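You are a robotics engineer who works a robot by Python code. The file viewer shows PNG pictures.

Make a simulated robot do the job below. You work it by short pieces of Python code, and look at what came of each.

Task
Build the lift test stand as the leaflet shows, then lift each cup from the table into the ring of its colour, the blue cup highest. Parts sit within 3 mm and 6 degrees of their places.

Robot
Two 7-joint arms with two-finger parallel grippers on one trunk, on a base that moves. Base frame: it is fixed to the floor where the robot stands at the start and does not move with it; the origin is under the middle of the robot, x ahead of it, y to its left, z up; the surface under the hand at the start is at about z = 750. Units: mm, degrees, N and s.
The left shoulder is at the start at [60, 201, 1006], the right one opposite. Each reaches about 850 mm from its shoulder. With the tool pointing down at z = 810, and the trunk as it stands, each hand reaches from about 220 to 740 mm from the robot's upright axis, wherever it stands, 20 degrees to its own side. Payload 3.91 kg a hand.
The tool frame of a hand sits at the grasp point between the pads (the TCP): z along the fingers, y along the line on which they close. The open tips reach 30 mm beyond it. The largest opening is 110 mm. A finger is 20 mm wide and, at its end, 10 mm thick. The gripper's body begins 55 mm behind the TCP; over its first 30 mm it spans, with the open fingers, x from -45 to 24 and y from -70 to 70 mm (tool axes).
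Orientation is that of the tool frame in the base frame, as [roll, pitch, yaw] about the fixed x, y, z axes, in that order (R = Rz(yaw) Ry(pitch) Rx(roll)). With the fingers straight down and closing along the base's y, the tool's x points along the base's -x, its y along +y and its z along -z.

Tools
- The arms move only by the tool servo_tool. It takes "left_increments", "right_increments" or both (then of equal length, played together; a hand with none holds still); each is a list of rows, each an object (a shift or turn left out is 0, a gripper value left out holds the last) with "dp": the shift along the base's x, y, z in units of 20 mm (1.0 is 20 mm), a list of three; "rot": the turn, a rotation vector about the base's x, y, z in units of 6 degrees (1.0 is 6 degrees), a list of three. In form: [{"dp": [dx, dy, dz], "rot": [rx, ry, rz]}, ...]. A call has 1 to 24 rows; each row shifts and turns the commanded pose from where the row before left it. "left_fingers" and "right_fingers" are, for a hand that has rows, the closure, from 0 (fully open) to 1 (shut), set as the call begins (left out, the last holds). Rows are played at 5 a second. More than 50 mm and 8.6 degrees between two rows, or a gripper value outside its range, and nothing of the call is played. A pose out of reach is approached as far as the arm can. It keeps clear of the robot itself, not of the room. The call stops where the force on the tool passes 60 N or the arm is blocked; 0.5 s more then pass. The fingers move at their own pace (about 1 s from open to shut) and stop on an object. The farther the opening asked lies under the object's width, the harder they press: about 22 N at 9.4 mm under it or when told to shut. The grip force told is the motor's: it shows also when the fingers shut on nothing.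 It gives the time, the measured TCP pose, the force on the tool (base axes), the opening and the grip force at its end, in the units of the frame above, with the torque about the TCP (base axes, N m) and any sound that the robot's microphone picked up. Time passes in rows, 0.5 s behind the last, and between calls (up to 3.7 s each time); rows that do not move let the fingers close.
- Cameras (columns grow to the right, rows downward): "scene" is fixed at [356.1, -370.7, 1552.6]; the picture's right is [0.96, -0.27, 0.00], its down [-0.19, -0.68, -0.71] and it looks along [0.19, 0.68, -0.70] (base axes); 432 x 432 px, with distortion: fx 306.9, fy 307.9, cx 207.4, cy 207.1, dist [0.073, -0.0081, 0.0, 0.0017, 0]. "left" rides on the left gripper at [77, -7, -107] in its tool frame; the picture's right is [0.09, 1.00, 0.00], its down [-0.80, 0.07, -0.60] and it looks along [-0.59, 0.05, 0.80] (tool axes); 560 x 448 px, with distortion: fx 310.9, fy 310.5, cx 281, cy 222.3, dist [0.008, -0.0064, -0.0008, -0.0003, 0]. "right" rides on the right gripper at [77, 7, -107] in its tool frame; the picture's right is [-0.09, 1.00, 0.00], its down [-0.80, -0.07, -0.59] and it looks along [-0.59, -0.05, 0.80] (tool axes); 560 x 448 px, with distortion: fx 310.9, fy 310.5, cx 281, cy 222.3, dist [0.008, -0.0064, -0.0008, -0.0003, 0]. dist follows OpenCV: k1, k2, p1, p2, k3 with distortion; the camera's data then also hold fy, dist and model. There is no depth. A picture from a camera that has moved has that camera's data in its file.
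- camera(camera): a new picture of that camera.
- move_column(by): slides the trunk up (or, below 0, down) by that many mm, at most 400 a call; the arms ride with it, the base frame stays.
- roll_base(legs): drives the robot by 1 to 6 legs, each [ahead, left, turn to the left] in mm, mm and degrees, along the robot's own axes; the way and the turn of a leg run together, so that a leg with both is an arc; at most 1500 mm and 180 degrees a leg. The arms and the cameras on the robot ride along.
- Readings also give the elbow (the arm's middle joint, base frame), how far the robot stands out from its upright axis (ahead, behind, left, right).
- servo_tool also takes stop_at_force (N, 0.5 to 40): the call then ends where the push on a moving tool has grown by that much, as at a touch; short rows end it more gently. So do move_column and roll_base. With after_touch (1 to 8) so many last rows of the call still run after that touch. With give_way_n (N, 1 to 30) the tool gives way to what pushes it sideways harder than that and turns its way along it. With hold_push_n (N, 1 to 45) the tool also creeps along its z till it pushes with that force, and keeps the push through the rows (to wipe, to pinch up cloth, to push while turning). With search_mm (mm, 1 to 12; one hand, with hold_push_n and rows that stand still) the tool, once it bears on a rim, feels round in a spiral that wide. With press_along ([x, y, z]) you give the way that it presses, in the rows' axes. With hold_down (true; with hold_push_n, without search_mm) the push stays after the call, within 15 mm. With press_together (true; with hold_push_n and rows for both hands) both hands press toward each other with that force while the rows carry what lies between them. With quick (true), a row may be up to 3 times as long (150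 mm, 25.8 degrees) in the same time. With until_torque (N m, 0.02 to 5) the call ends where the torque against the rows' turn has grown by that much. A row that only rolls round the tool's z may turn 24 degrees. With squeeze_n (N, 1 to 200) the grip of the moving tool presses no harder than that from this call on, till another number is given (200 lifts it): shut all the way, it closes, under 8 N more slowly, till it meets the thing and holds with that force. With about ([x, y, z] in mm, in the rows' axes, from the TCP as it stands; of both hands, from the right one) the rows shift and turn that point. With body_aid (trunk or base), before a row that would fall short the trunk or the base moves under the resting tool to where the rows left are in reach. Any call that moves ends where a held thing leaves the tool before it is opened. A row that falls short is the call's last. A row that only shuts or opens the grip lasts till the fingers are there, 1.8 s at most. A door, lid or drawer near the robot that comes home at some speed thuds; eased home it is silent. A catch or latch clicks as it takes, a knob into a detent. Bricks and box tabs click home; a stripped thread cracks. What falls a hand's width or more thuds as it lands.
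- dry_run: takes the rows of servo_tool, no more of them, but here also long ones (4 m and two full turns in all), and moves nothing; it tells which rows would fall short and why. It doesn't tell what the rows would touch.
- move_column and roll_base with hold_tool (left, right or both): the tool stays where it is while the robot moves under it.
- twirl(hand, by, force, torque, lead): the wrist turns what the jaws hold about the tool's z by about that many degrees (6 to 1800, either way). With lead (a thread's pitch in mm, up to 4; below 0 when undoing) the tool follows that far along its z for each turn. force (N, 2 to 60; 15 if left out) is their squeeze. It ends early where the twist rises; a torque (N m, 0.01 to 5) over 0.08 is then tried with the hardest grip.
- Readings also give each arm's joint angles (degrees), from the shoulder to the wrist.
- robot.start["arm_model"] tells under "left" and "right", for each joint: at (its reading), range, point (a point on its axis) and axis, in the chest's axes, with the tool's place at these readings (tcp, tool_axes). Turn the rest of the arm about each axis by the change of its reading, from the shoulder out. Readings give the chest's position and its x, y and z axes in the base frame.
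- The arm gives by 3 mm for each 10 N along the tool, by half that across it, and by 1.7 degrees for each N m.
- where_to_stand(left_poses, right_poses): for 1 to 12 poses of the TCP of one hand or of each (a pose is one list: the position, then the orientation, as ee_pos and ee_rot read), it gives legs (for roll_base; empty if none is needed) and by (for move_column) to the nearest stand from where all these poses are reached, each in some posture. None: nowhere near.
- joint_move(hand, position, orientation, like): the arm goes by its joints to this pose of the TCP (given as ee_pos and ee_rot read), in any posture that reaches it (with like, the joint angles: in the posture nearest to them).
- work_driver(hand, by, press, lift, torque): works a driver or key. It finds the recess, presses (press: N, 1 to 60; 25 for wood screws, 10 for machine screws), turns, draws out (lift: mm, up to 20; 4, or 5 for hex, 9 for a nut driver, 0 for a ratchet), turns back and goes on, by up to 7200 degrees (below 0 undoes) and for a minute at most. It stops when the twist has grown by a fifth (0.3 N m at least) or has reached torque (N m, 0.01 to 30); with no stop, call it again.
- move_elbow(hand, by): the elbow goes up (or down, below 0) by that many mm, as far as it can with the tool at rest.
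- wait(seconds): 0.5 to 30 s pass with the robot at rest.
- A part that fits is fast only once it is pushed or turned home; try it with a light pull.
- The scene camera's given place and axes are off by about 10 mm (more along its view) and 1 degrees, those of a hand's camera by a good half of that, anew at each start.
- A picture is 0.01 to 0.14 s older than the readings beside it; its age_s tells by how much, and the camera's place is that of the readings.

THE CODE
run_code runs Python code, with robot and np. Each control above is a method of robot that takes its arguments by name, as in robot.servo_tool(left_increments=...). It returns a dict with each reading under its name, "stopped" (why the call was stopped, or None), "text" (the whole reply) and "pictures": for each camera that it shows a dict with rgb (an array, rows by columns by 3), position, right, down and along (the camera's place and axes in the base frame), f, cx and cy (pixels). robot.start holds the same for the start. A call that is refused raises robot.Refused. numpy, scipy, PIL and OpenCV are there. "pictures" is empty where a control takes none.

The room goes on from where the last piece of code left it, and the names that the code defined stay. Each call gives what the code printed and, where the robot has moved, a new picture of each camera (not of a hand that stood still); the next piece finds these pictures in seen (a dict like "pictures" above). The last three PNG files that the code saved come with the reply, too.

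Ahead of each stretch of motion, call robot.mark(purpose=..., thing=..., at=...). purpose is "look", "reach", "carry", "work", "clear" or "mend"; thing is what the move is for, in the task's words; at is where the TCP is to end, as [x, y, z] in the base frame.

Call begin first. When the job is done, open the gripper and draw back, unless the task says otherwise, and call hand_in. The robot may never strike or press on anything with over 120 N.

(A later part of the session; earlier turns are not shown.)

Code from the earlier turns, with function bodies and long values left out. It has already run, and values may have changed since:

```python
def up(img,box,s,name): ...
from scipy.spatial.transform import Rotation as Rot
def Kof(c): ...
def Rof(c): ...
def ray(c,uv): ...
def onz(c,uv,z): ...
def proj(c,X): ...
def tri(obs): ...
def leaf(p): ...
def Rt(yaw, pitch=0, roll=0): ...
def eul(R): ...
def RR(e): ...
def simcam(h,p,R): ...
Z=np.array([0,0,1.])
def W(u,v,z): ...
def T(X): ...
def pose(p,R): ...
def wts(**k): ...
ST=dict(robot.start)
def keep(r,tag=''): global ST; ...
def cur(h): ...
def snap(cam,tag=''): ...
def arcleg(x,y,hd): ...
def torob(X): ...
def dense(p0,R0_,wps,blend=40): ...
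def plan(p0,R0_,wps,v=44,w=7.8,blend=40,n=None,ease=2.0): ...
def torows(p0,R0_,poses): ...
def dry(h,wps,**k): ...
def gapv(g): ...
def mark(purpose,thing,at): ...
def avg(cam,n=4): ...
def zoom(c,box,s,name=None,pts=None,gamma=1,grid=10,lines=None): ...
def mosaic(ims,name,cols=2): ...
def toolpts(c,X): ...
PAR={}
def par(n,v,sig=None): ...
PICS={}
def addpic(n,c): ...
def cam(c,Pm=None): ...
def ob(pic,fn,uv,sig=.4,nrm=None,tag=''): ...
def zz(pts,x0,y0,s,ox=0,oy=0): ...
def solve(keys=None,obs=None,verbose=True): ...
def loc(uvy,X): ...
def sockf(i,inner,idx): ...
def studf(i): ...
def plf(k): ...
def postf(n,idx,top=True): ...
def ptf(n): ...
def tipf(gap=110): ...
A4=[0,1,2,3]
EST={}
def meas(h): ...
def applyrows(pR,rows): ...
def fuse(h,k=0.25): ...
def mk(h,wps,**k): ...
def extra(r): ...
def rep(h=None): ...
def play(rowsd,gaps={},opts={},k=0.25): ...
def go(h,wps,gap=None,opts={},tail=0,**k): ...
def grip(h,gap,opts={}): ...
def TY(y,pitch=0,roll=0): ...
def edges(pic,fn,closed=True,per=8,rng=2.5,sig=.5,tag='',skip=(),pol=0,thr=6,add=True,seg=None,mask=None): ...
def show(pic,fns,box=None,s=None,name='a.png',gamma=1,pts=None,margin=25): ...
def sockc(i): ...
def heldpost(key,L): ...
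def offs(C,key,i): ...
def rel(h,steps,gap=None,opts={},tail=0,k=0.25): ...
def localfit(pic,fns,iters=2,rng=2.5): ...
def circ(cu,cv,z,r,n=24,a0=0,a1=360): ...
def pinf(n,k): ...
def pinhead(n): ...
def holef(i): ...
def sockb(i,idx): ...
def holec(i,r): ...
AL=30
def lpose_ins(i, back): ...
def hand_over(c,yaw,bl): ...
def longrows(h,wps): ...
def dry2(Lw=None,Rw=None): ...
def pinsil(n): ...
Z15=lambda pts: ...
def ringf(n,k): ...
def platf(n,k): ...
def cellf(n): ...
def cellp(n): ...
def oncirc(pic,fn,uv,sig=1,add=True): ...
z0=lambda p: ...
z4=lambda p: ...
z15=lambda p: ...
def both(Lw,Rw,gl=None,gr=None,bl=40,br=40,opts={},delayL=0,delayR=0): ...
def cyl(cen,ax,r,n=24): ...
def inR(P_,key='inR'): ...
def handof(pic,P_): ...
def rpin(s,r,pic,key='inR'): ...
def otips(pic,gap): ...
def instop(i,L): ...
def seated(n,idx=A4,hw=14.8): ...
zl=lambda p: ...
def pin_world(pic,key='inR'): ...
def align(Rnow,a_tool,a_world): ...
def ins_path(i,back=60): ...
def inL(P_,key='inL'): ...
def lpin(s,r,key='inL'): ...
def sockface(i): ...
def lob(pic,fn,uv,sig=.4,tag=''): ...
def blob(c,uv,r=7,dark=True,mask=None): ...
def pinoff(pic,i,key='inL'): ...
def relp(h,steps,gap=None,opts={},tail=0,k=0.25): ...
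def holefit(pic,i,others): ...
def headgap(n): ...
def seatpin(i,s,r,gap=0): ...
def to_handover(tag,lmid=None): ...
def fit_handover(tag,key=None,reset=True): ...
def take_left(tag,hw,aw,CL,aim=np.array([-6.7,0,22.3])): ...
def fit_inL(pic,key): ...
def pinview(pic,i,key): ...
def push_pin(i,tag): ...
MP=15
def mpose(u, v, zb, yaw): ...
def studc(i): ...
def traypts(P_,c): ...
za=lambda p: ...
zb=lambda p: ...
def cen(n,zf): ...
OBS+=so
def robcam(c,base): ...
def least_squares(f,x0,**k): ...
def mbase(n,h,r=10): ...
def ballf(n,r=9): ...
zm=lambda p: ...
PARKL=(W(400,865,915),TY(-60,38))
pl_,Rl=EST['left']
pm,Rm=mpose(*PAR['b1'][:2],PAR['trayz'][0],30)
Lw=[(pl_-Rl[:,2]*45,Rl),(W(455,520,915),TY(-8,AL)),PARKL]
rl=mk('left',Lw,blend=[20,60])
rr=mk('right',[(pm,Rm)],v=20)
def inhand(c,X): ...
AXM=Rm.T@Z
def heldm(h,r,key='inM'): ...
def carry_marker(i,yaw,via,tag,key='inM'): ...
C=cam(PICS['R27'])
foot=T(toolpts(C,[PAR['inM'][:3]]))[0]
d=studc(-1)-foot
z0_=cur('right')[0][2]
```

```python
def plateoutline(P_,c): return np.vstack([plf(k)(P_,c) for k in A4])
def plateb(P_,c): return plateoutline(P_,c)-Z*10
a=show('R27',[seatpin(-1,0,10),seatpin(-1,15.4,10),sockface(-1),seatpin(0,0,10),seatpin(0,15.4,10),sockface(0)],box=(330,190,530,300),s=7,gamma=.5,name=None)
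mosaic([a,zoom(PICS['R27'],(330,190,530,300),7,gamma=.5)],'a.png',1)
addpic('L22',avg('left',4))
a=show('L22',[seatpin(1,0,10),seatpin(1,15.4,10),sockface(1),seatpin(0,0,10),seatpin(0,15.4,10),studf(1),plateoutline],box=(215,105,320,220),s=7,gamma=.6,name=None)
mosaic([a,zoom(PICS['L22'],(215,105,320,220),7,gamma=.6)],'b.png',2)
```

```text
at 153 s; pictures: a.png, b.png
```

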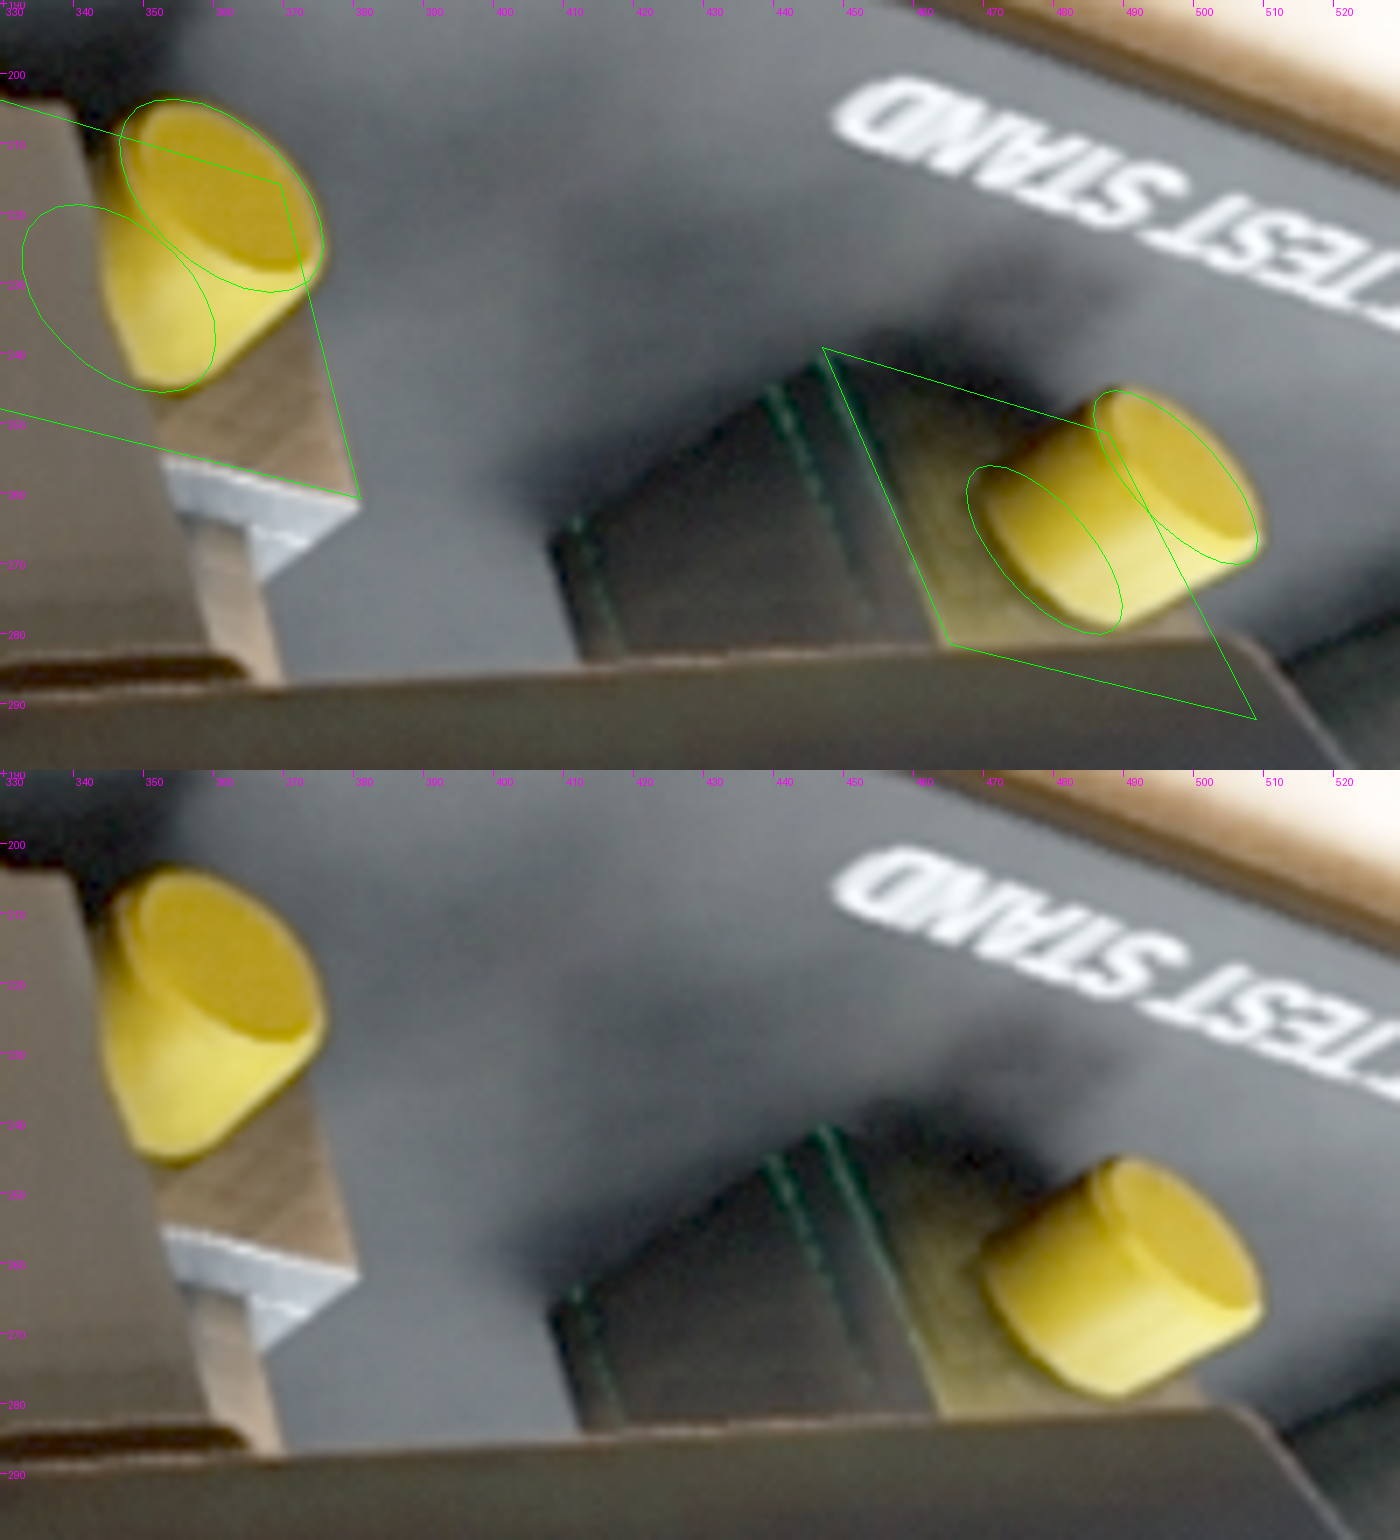

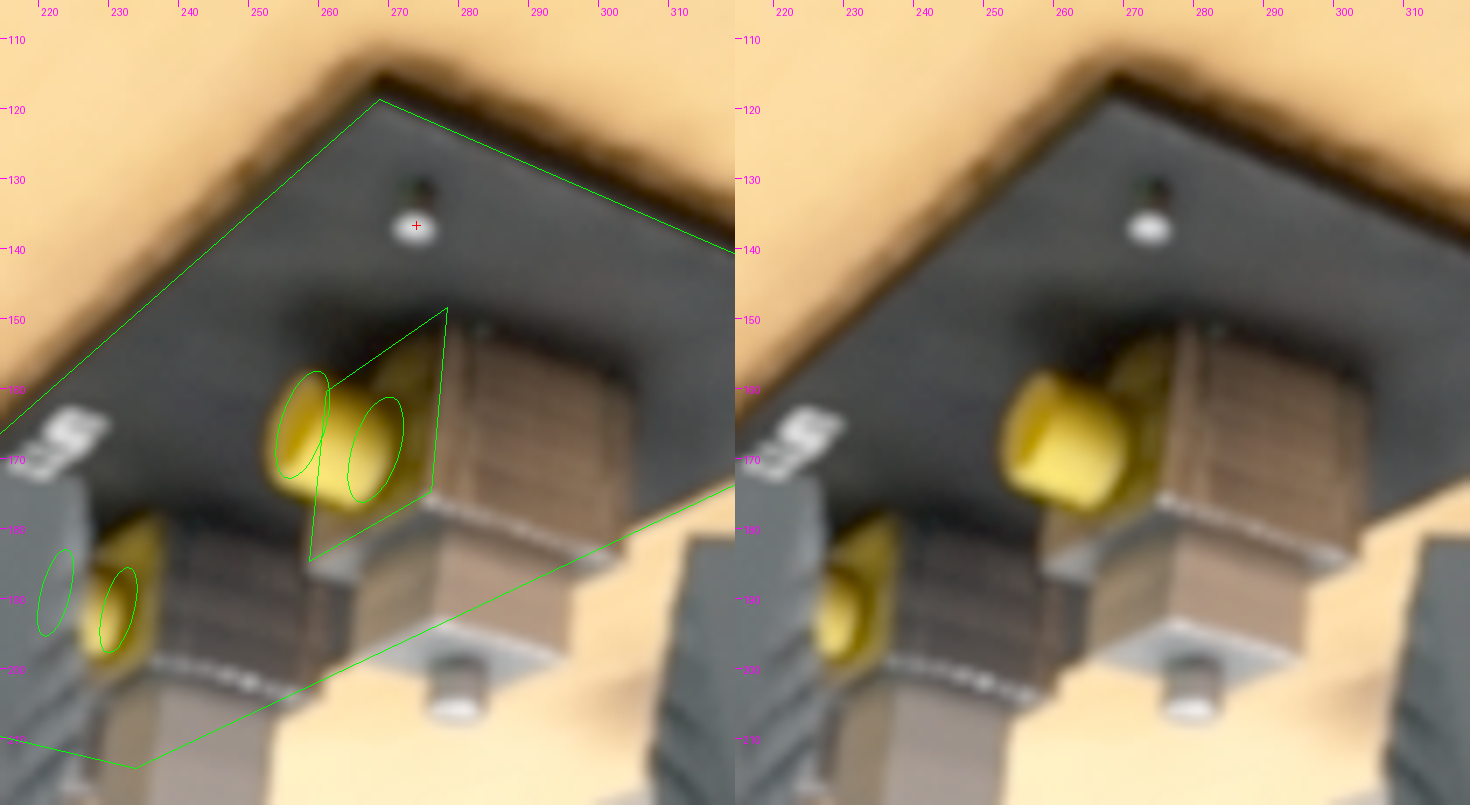

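```python
mark('clear','marker',EST['right'][0]+Z*85)
grip('right',29); EST['right']=cur('right'); p0,R0_=EST['right']
pm,Rm=mpose(*PAR['b2'][:2],PAR['trayz'][0],6)
mark('reach','marker',pm)
go('right',[(p0+Z*100,R0_),(pm+Z*100,Rm),(pm+Z*68,Rm)],blend=[25,25])
addpic('R29',snap('right'))
C=cam(PICS['R29']); q=proj(C,W(*PAR['b2']))[0]
for it in range(3):
    o=[edges('R29',ballf('b2',9.4),per=1,rng=4 if it==0 else 2,add=False,thr=8),edges('R29',mbase('b2',0,9.8),per=1,rng=4 if it==0 else 2,add=False,thr=8,mask=lambda a:a[1]<proj(C,W(*PAR['b2'][:2],754.7))[0,1])]
    solve(['n_R29'],o,verbose=2*(it==2))
C=cam(PICS['R29']); print(T(C['p']-EST['right'][0]))
show('R29',[mbase('b2',0),mbase('b2',12),ballf('b2',9.4)],name='a.png',gamma=.6,s=6,margin=45)
```

```text
t 154.0 right T [500.63 370.35 796.5 ] meas-est [-2.59 -0.63  0.1 ] [0. 0. 0.] F(uvz) [-0.18 -0.47  0.7 ] M [-0.04 -0.01  0.  ] gap 29.3 grip 0.1 q [-44.8, 43.6, -29.3, 129.5, -33.8, 4.3, 46.8]
t 157.1 right T [690.73  79.9  857.7 ] meas-est [ 2.22 -0.87  0.93] [-0.2   0.08 -0.05] F(uvz) [-0.23 -0.34 -0.6 ] M [-0.02  0.01 -0.01] gap 29.3 grip 0.0 q [10.7, 23.8, -23.5, 105.5, -7.6, 27.6, -10.8]
n_R29 [-1.21  0.79  1.05  0.01  0.07  0.02] +- [0.43 0.29 0.48 0.07 0.09 0.08]
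rms []
[-0.03 -0.3   1.66]
at 157 s; pictures: scene, right, a.png
```

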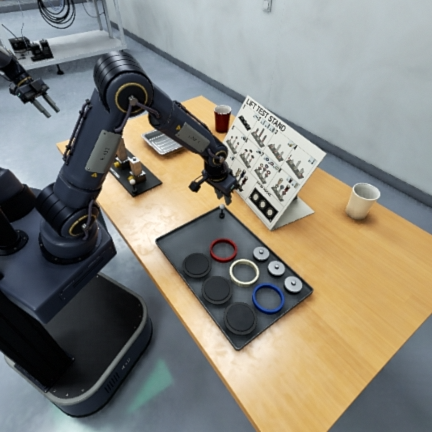

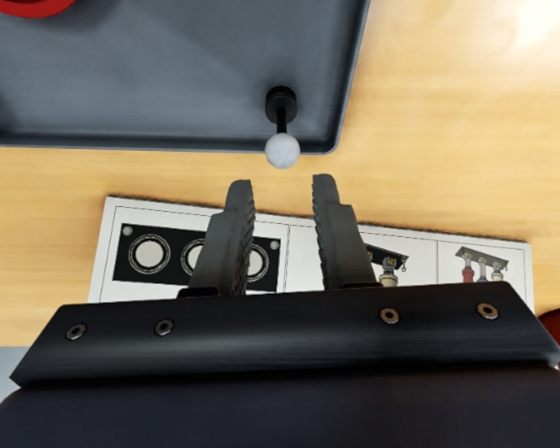

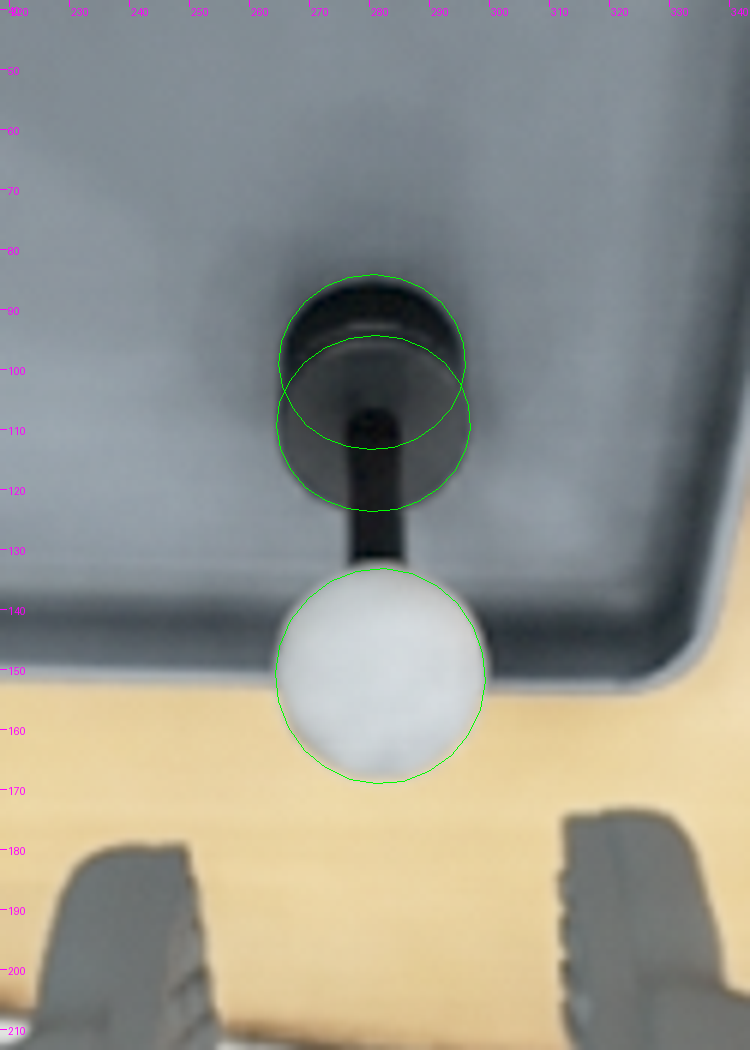

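```python
EST['right']=((C['p']+EST['right'][0])/2,EST['right'][1])
mark('reach','marker',pm)
go('right',[(pm,Rm)],v=25)
grip('right',0); addpic('R30',snap('right'))
par('inM2',list(inhand(PICS['R30'],W(*PAR['b2'][:2],PAR['trayz'][0]))*[1,0,1])+[0,0],np.array([1,.4,.5,1,1])); print(PAR['inM2'],PAR['inM'])
if 17<ST['right_finger_gap']<21:
    s=studc(1); R=TY(38,MP)
    dry('right',[(pm+Z*85,Rm),(W(490,500,925),TY(28,MP)),(W(s[0],s[1],761)-R@PAR['inM2'][:3],R)])
    carry_marker(1,38,[(W(490,500,925),TY(28,MP))],'R31','inM2')
```

```text
t 158.4 right T [688.61  80.49 789.  ] meas-est [ 0.09 -0.28  0.23] [-0.2   0.08 -0.05] F(uvz) [-1.46  0.66 -0.4 ] M [-0.02 -0.02 -0.01] gap 29.3 grip 0.1 q [16.9, 33.0, -20.1, 106.4, -5.2, 16.8, -13.4]
t 159.2 right T [688.56  79.23 789.3 ] meas-est [ 0.02 -1.47  0.47] [-0.15  0.06 -0.04] F(uvz) [-0.63 -0.83 -0.1 ] M [-0.01 -0.02  0.  ] gap 19.0 grip 21.3 q [16.8, 33.1, -20.2, 106.2, -5.2, 17.0, -13.2]
[ 7.62  0.   33.19  0.    0.  ] [ 7.42  0.   33.29  0.    0.  ]
20 rows
every row is in reach
t 163.9 right T [495.29 710.71 810.8 ] meas-est [ 0.97  0.57 -1.58] [ 0.34 -0.12 -0.05] F(uvz) [-0.26 -0.12  0.3 ] M [-0.01  0.   -0.01] gap 19.0 grip 21.6 q [-50.4, 75.3, -9.9, 61.0, -16.3, 46.4, 40.8]
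at 164 s; pictures: scene, right, a.png
```

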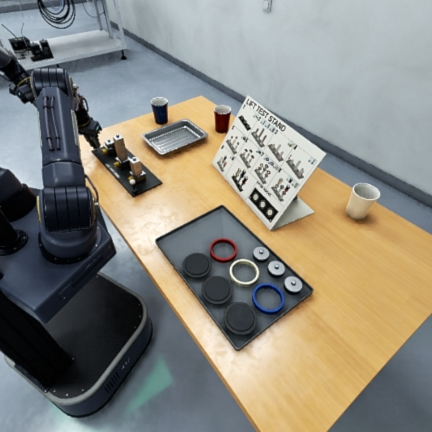

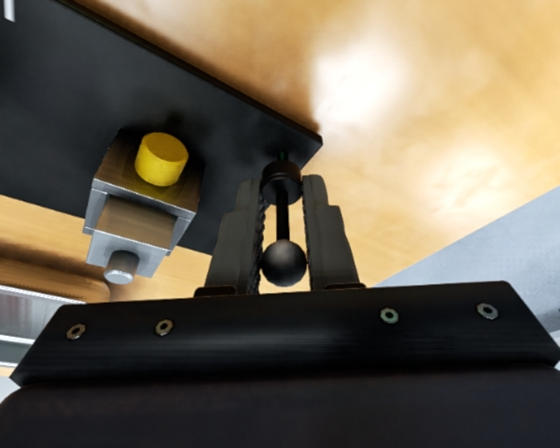

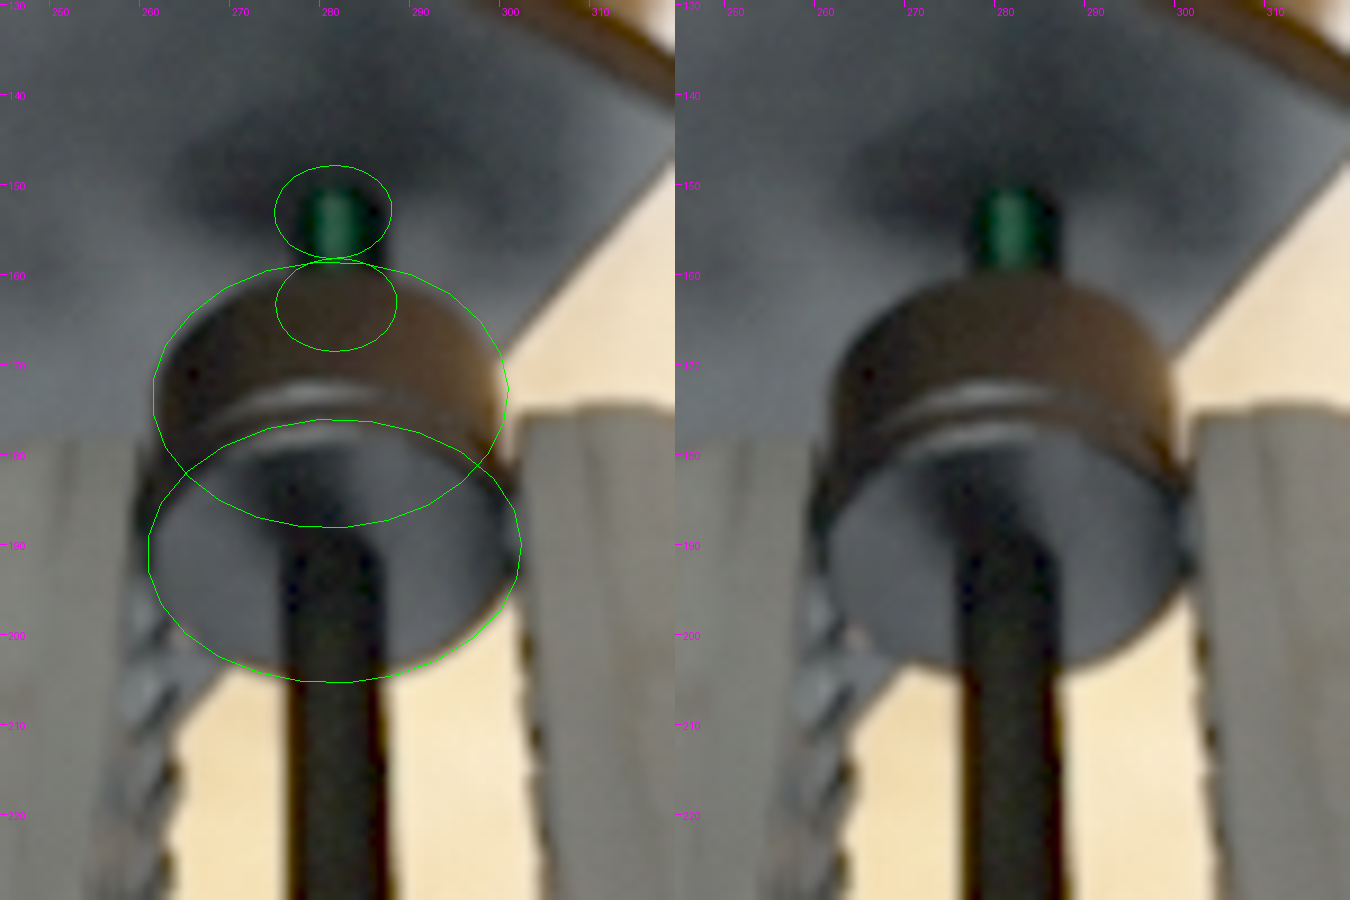

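```python
C=cam(PICS['R31']); foot=T(toolpts(C,[PAR['inM2'][:3]]))[0]; d=studc(1)-foot+T(C['R'][:,1]*.5); print(d, T(C['p']-EST['right'][0]))
mark('carry','marker',EST['right'][0]-Z*17)
z0_=cur('right')[0][2]
rel('right',[(d[0]*.6,d[1]*.6,-3),(0,0,-3),(0,0,-3),(0,0,-2.5),(0,0,-2),(0,0,-1.5),(0,0,-1),(0,0,-1),(0,0,-1)],opts={'stop_at_force':4})
print('went down',z0_-cur('right')[0][2],'needed',foot[2]-PAR['pl'][2])
addpic('R32',snap('right'));addpic('L23',snap('left'))
def pegtop(n): return lambda P_,c:[seated(n)(P_,c).mean(0)+Z*10]
show('R31',[seated('S'),pegtop('S'),lambda P_,c:cyl(pegtop('S')(P_,c)[0],Z,6),seatpin(1,15.4,10),sockface(1)],s=6,gamma=.6,name='b.png')
zoom(PICS['L23'],(215,90,330,200),7,'a.png',gamma=.6)
```

```text
[-1.11  0.47 -7.36] [ 0.51 -0.34 -1.24]
['heard: snap', "stopped in row 9 (right hand): the force on the tool changed by as much as was asked; the commanded pose now lies on the row's line, as far along as the tool got"]
STOP stopped in row 9 (right hand): the force on the tool changed by as much as was asked; the commanded pose now lies on the row's line, as far along as the tool got
t 166.4 right T [495.45 711.4  796.3 ] meas-est [1.54 0.84 2.31] [ 0.11 -0.07 -0.06] F(uvz) [-0.37  0.14  0.5 ] M [ 0.01 -0.   -0.03] gap 19.0 grip 22.2 q [-50.2, 77.1, -10.0, 60.5, -16.3, 45.2, 41.1]
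went down 14.5 needed 15.734329262719712
at 166 s; pictures: scene, right, b.png, a.png
```

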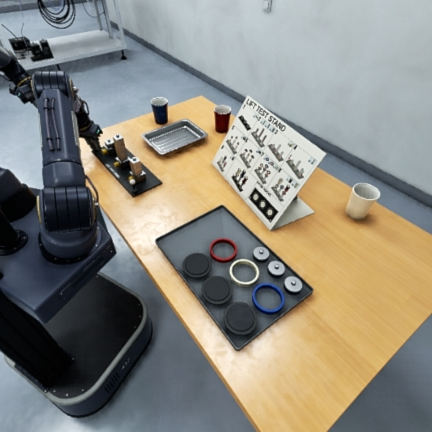

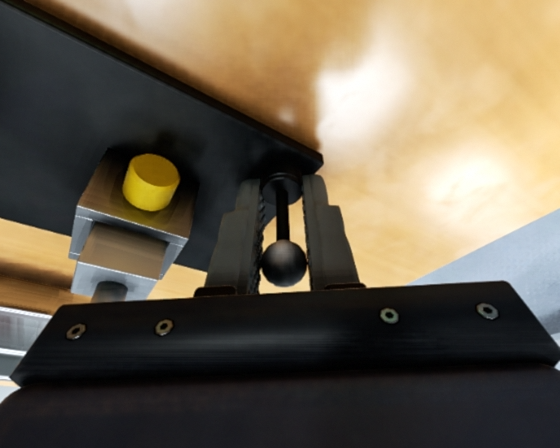

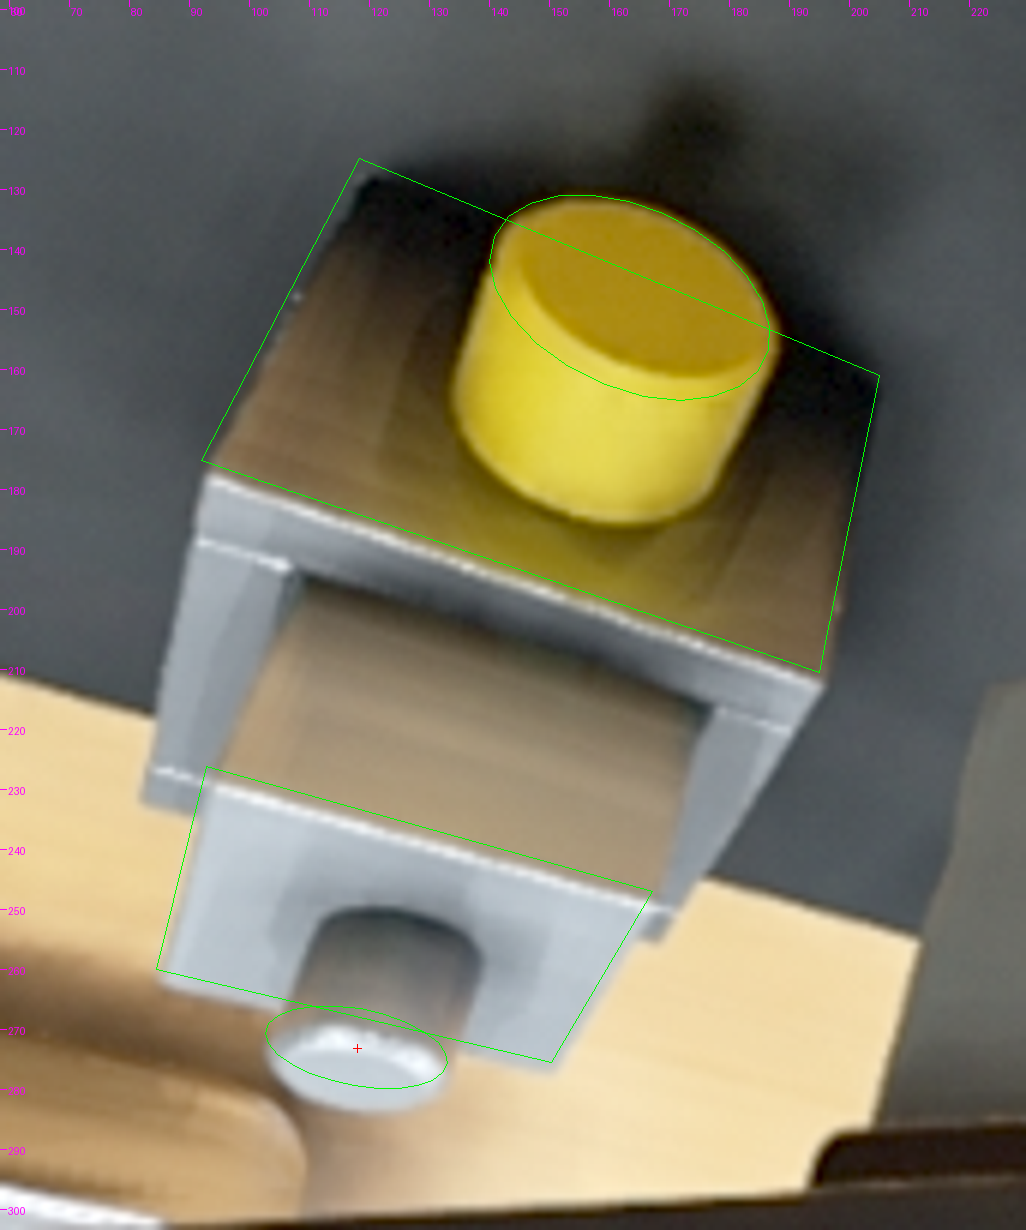

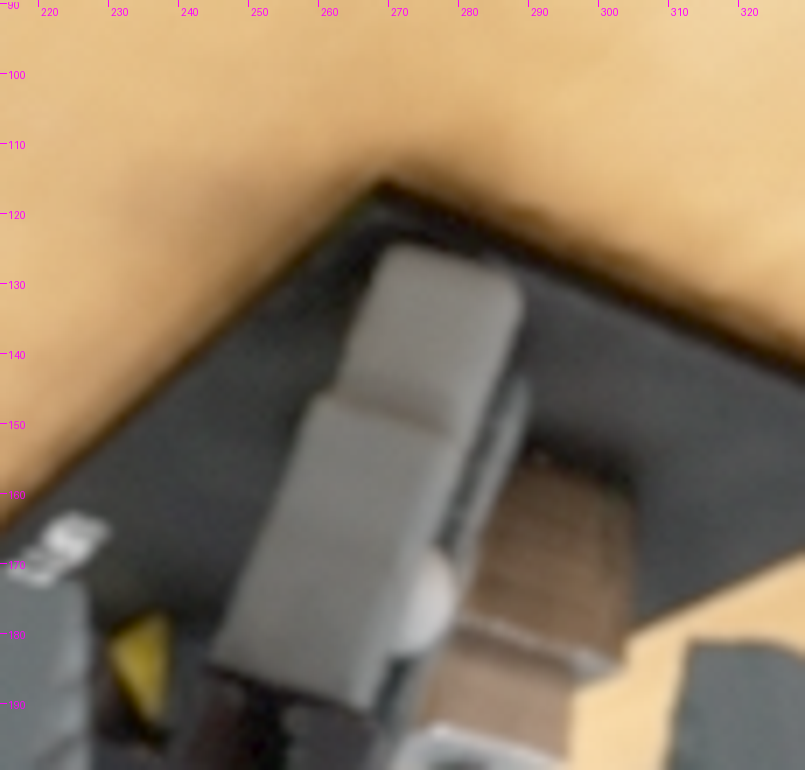

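```python
mark('clear','marker',W(520,555,985))
grip('right',30); EST['right']=cur('right'); p0,R0_=EST['right']
go('right',[(p0+Z*150,TY(38,10)),(W(525,555,985),TY(30))],blend=50)
addpic('R33',snap('right'))
def pegc(n,h=10,r=6): return lambda P_,c:cyl(seated(n)(P_,c).mean(0)+Z*h,Z,r)
o=localfit('R33',[(plateoutline,[]),(sockf(1,0,A4),[2]),(sockf(-1,0,A4),[2,1])],rng=2.5); OBS+=o
for it in range(2):
    o=[edges('R33',seated(n),add=False,tag=n,rng=2.5) for n in 'TMS']; solve(['tT','tM','tS'],o,verbose=(it==1))
OBS+=o
show('R33',[seated(n) for n in 'TMS']+[pegc(n) for n in 'TMS']+[plateoutline]+[sockf(i,0,A4) for i in(-1,0,1)],box=(30,20,500,240),s=3.4,gamma=.7)
CS=cam(PICS['R4'])
show('R4',[cellf('c2'),cellf('c3')]+[(lambda h,r:(lambda P_,c:circ(*P_['c2'],h,r,12,110,230)))(h,r) for h,r in((754.7,24),(761,24),(772,24))],box=(35,240,145,300),s=12,gamma=.5,name='b.png')
print(T(onz(cam(PICS['R0']),[(171.5,158),(220,227),(262,287)],768.5)),T(onz(CS,[(0,226),(25,259),(50,286),(70,288)],768.5)))
```

```text
t 167.2 right T [494.03 710.76 796.  ] meas-est [-1.42 -0.64 -0.3 ] [0. 0. 0.] F(uvz) [ 0.69 -0.15  0.1 ] M [-0.01  0.01  0.01] gap 30.0 grip 0.1 q [-50.1, 76.9, -10.1, 60.8, -16.3, 45.2, 41.1]
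t 169.5 right T [524.78 553.65 984.2 ] meas-est [-0.22 -1.35 -0.8 ] [-0.27  0.07  0.  ] F(uvz) [ 0.83 -0.63 -0.2 ] M [0.01 0.02 0.  ] gap 30.0 grip 0.1 q [-43.0, 46.0, -8.3, 73.9, -10.5, 73.0, 32.9]
n_R33 [ 0.08  0.39 -0.57  0.05  0.02 -0.04]
tT [-0.22 -0.28] +- [0.17 0.14]
tM [-0.19 -0.3 ] +- [0.15 0.13]
tS [ 0.43 -0.42] +- [0.19 0.21]
rms []
[[ 437.24 -286.33  768.5 ]
 [ 550.31 -289.52  768.5 ]
 [ 683.94 -293.49  768.5 ]] [[ 596.22 -297.67  768.5 ]
 [ 651.7  -299.76  768.5 ]
 [ 705.36 -295.26  768.5 ]
 [ 712.3  -268.67  768.5 ]]
at 169 s; pictures: scene, right, a.png, b.png
```

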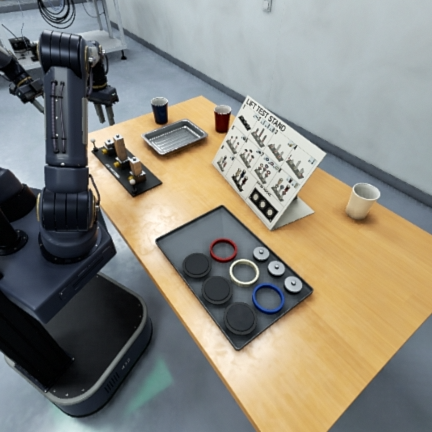

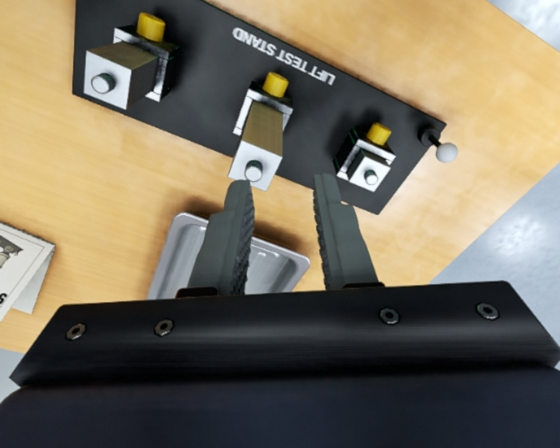

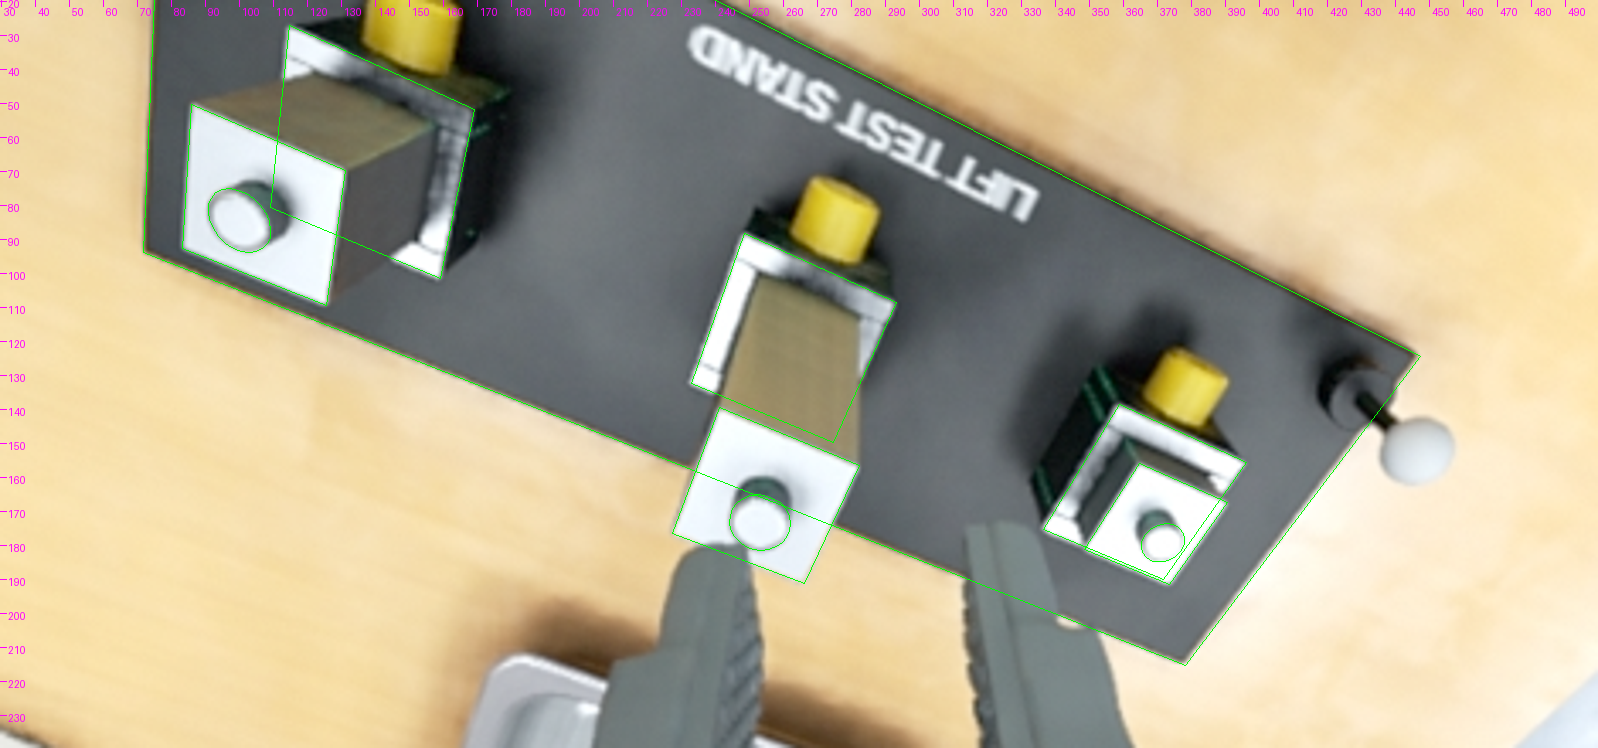

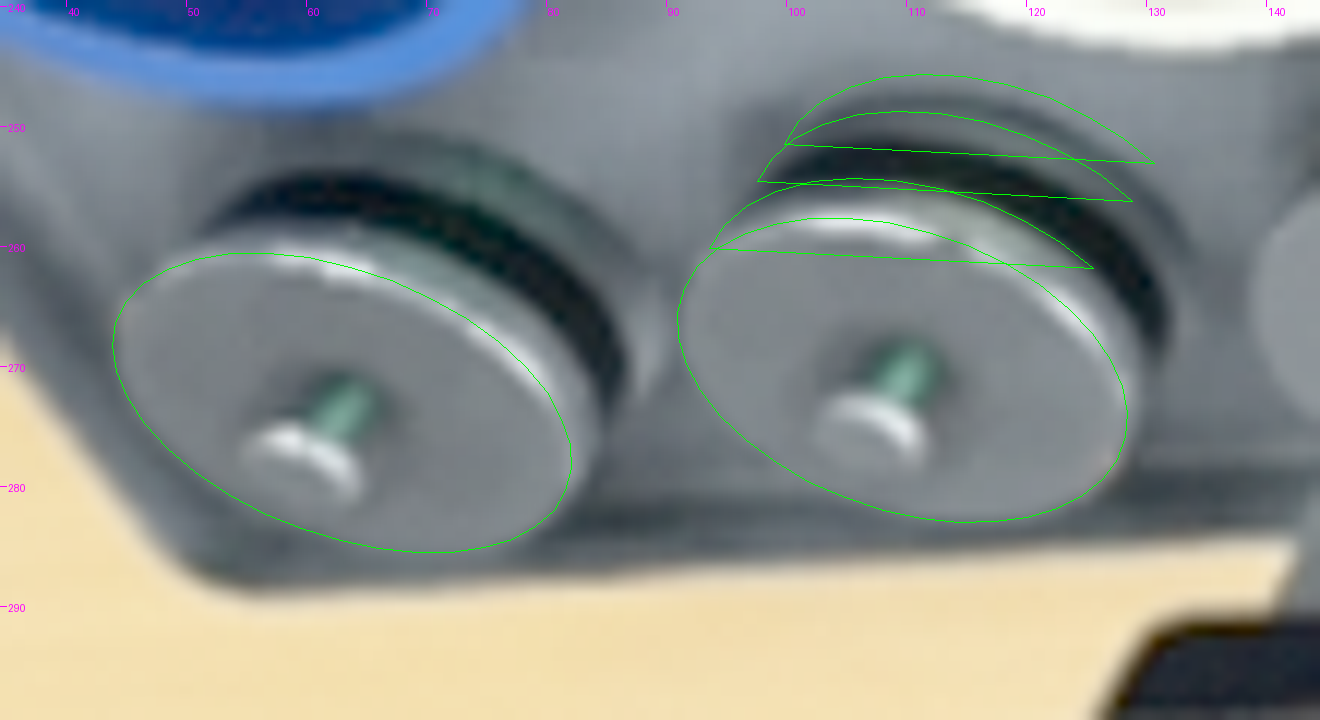

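```python
C=cam(PICS['R33']); EST['right']=((C['p']+EST['right'][0])/2,EST['right'][1])
CY=40; u,v=PAR['c1']
mark('reach','load cell',W(u,v,790))
go('right',[(W(u-8,v+60,885),TY(CY)),(W(u,v,840),TY(CY))],gap=59,blend=40)
addpic('R34',snap('right'))
def cellpeg(n,h=8,r=5): return lambda P_,c:circ(*P_[n],P_['cell'][1]+h,r)
def cellr(n,h,r): return lambda P_,c:circ(*P_[n],P_['trayz'][0]+h,r,36)
show('R34',[cellf('c1'),cellf('c2'),cellpeg('c1'),cellpeg('c2'),cellr('c1',0,22),cellr('c1',17,24),ringf('rW',0),ringf('rW',1)],box=(130,0,400,220),s=5,gamma=.7)
```

```text
t 174.2 right T [ 677.97 -121.92  841.4 ] meas-est [1.45 0.99 1.4 ] [-0.  -0.   0.4] F(uvz) [-0.23  0.52 -0.1 ] M [-0.01  0.03  0.  ] gap 58.8 grip 0.0 q [39.0, 33.2, -20.5, 78.1, -0.3, 53.8, -72.9]
at 174 s; pictures: scene, right, a.png
```

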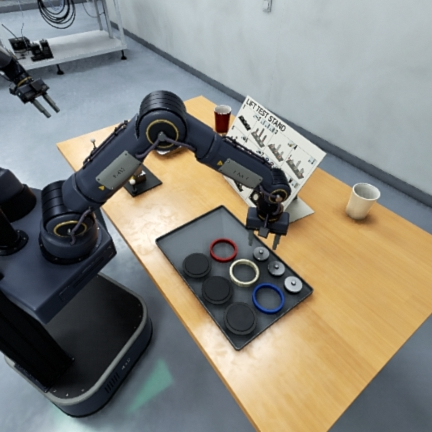

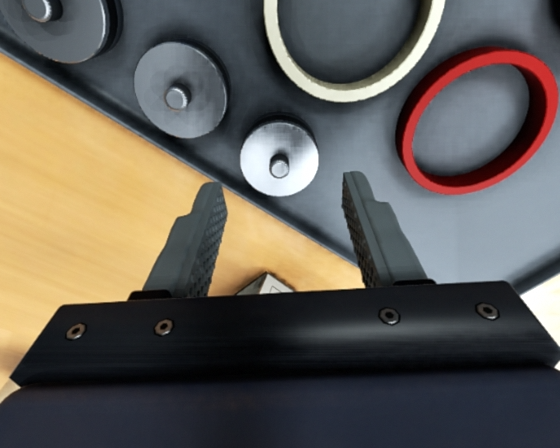

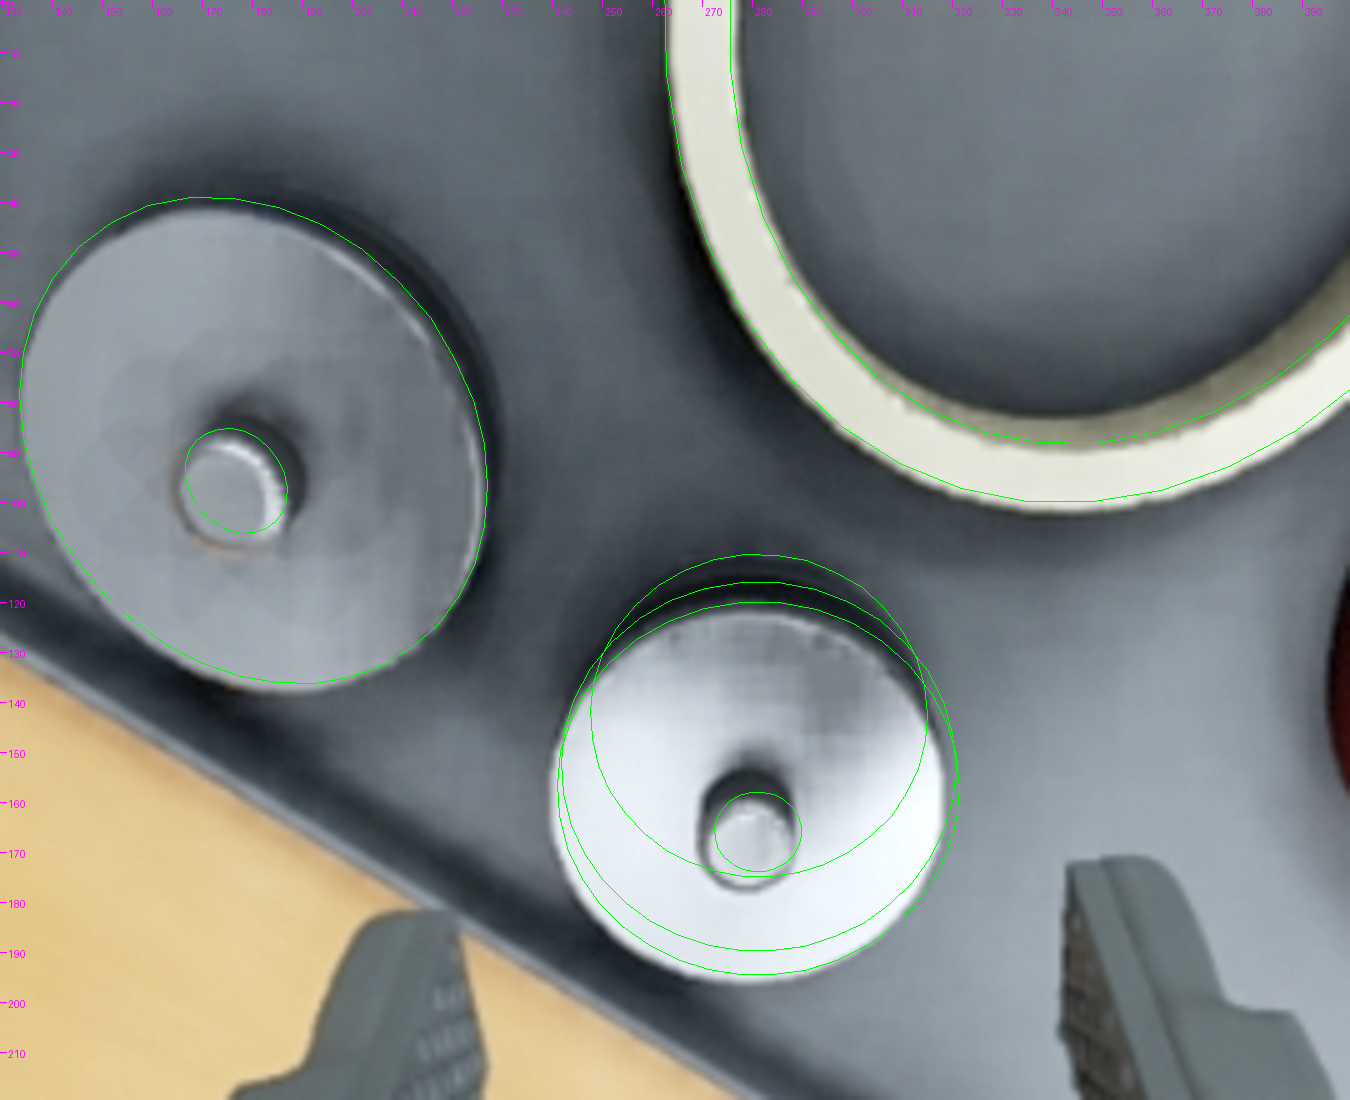

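```python
OBS[:]=[o for o in OBS if not(o['tag']=='man' and False)]
for it in range(2):
    o=[edges('R34',ringf(n,k),per=1,rng=3,add=False,tag='ring',thr=10) for n in('rW','rR') for k in(0,1)]
    o+=[edges('R34',cellf(n),per=1,rng=3.5 if it==0 else 2,add=False,tag='cell',pol=0,thr=6) for n in('c1','c2','c3')]+[edges('R22',cellf('c1'),per=1,rng=3,add=False,tag='cell')]
    o=[a for a in o if len(a['uv'])]
    solve(['n_R34','c1','c2','c3','cell'],o+[a for a in OBS if a['pic'] in('R0','R4','R1') and a['tag'] in('man','')],verbose=2*(it==1))
OBS+=o
C=cam(PICS['R34']); print(T(C['p']-EST['right'][0])); EST['right']=((C['p']+EST['right'][0])/2,EST['right'][1])
u,v=PAR['c1']
mark('reach','load cell',W(u,v,791))
go('right',[(W(u,v,791),TY(CY))],v=25)
grip('right',0); addpic('R35',snap('right'))
def helddisc(key,h,r,n=36):
    # key: bottom centre in the tool frame and two tilts; the part's axis is -z of the tool
    def f(P_,c):
        x,y,z,ry,rx=P_[key]; ax=Rot.from_euler('xy',[rx,ry],degrees=True).apply([0,0,-1.]); X=np.array([x,y,z])+ax*h
        return toolpts(c,cyl(X,ax,r,n) if r else [X])
    return f
CH=PAR['cell'][1]-PAR['trayz'][0]; CRad=PAR['cell'][0]
par('k1',list(inhand(PICS['R35'],W(u,v,PAR['trayz'][0]))*[1,0,1])+[0,0],np.array([1.5,.4,.5,.4,.3])); print(PAR['k1'])
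show('R35',[helddisc('k1',CH,CRad),helddisc('k1',CH+9,5.3)],s=7,gamma=.7)
```

```text
n_R34 [ 0.12 -1.11  0.59  0.04  0.08  0.16] +- [0.26 0.22 0.22 0.07 0.08 0.05]
c1 [ 678.01 -123.7 ] +- [0.1  0.11]
c2 [ 676.66 -187.96] +- [0.18 0.16]
c3 [ 675.83 -252.47] +- [0.21 0.26]
cell [ 23.64 777.63 784.5 ] +- [0.06 0.38 0.41]
rms [('R0', '', 1.8), ('R0', '', 0.6), ('R4', '', 0.8)]
[0.04 0.58 0.91]
t 175.5 right T [ 678.52 -122.44  790.9 ] meas-est [ 0.51  1.26 -0.1 ] [0.08 0.06 0.2 ] F(uvz) [-0.65  0.25 -0.5 ] M [ 0.03 -0.06 -0.02] gap 58.8 grip 0.1 q [41.5, 38.7, -19.3, 78.0, 1.0, 48.2, -73.7]
t 176.7 right T [ 678.56 -122.35  791.1 ] meas-est [0.42 1.04 0.12] [0.13 0.11 0.15] F(uvz) [ 0.09 -0.04 -1.1 ] M [ 0.02 -0.07  0.  ] gap 47.3 grip 22.1 q [41.4, 38.7, -19.3, 77.9, 0.9, 48.3, -73.7]
[ 0.67 -0.   36.09  0.    0.  ]
at 177 s; pictures: scene, right, a.png
```

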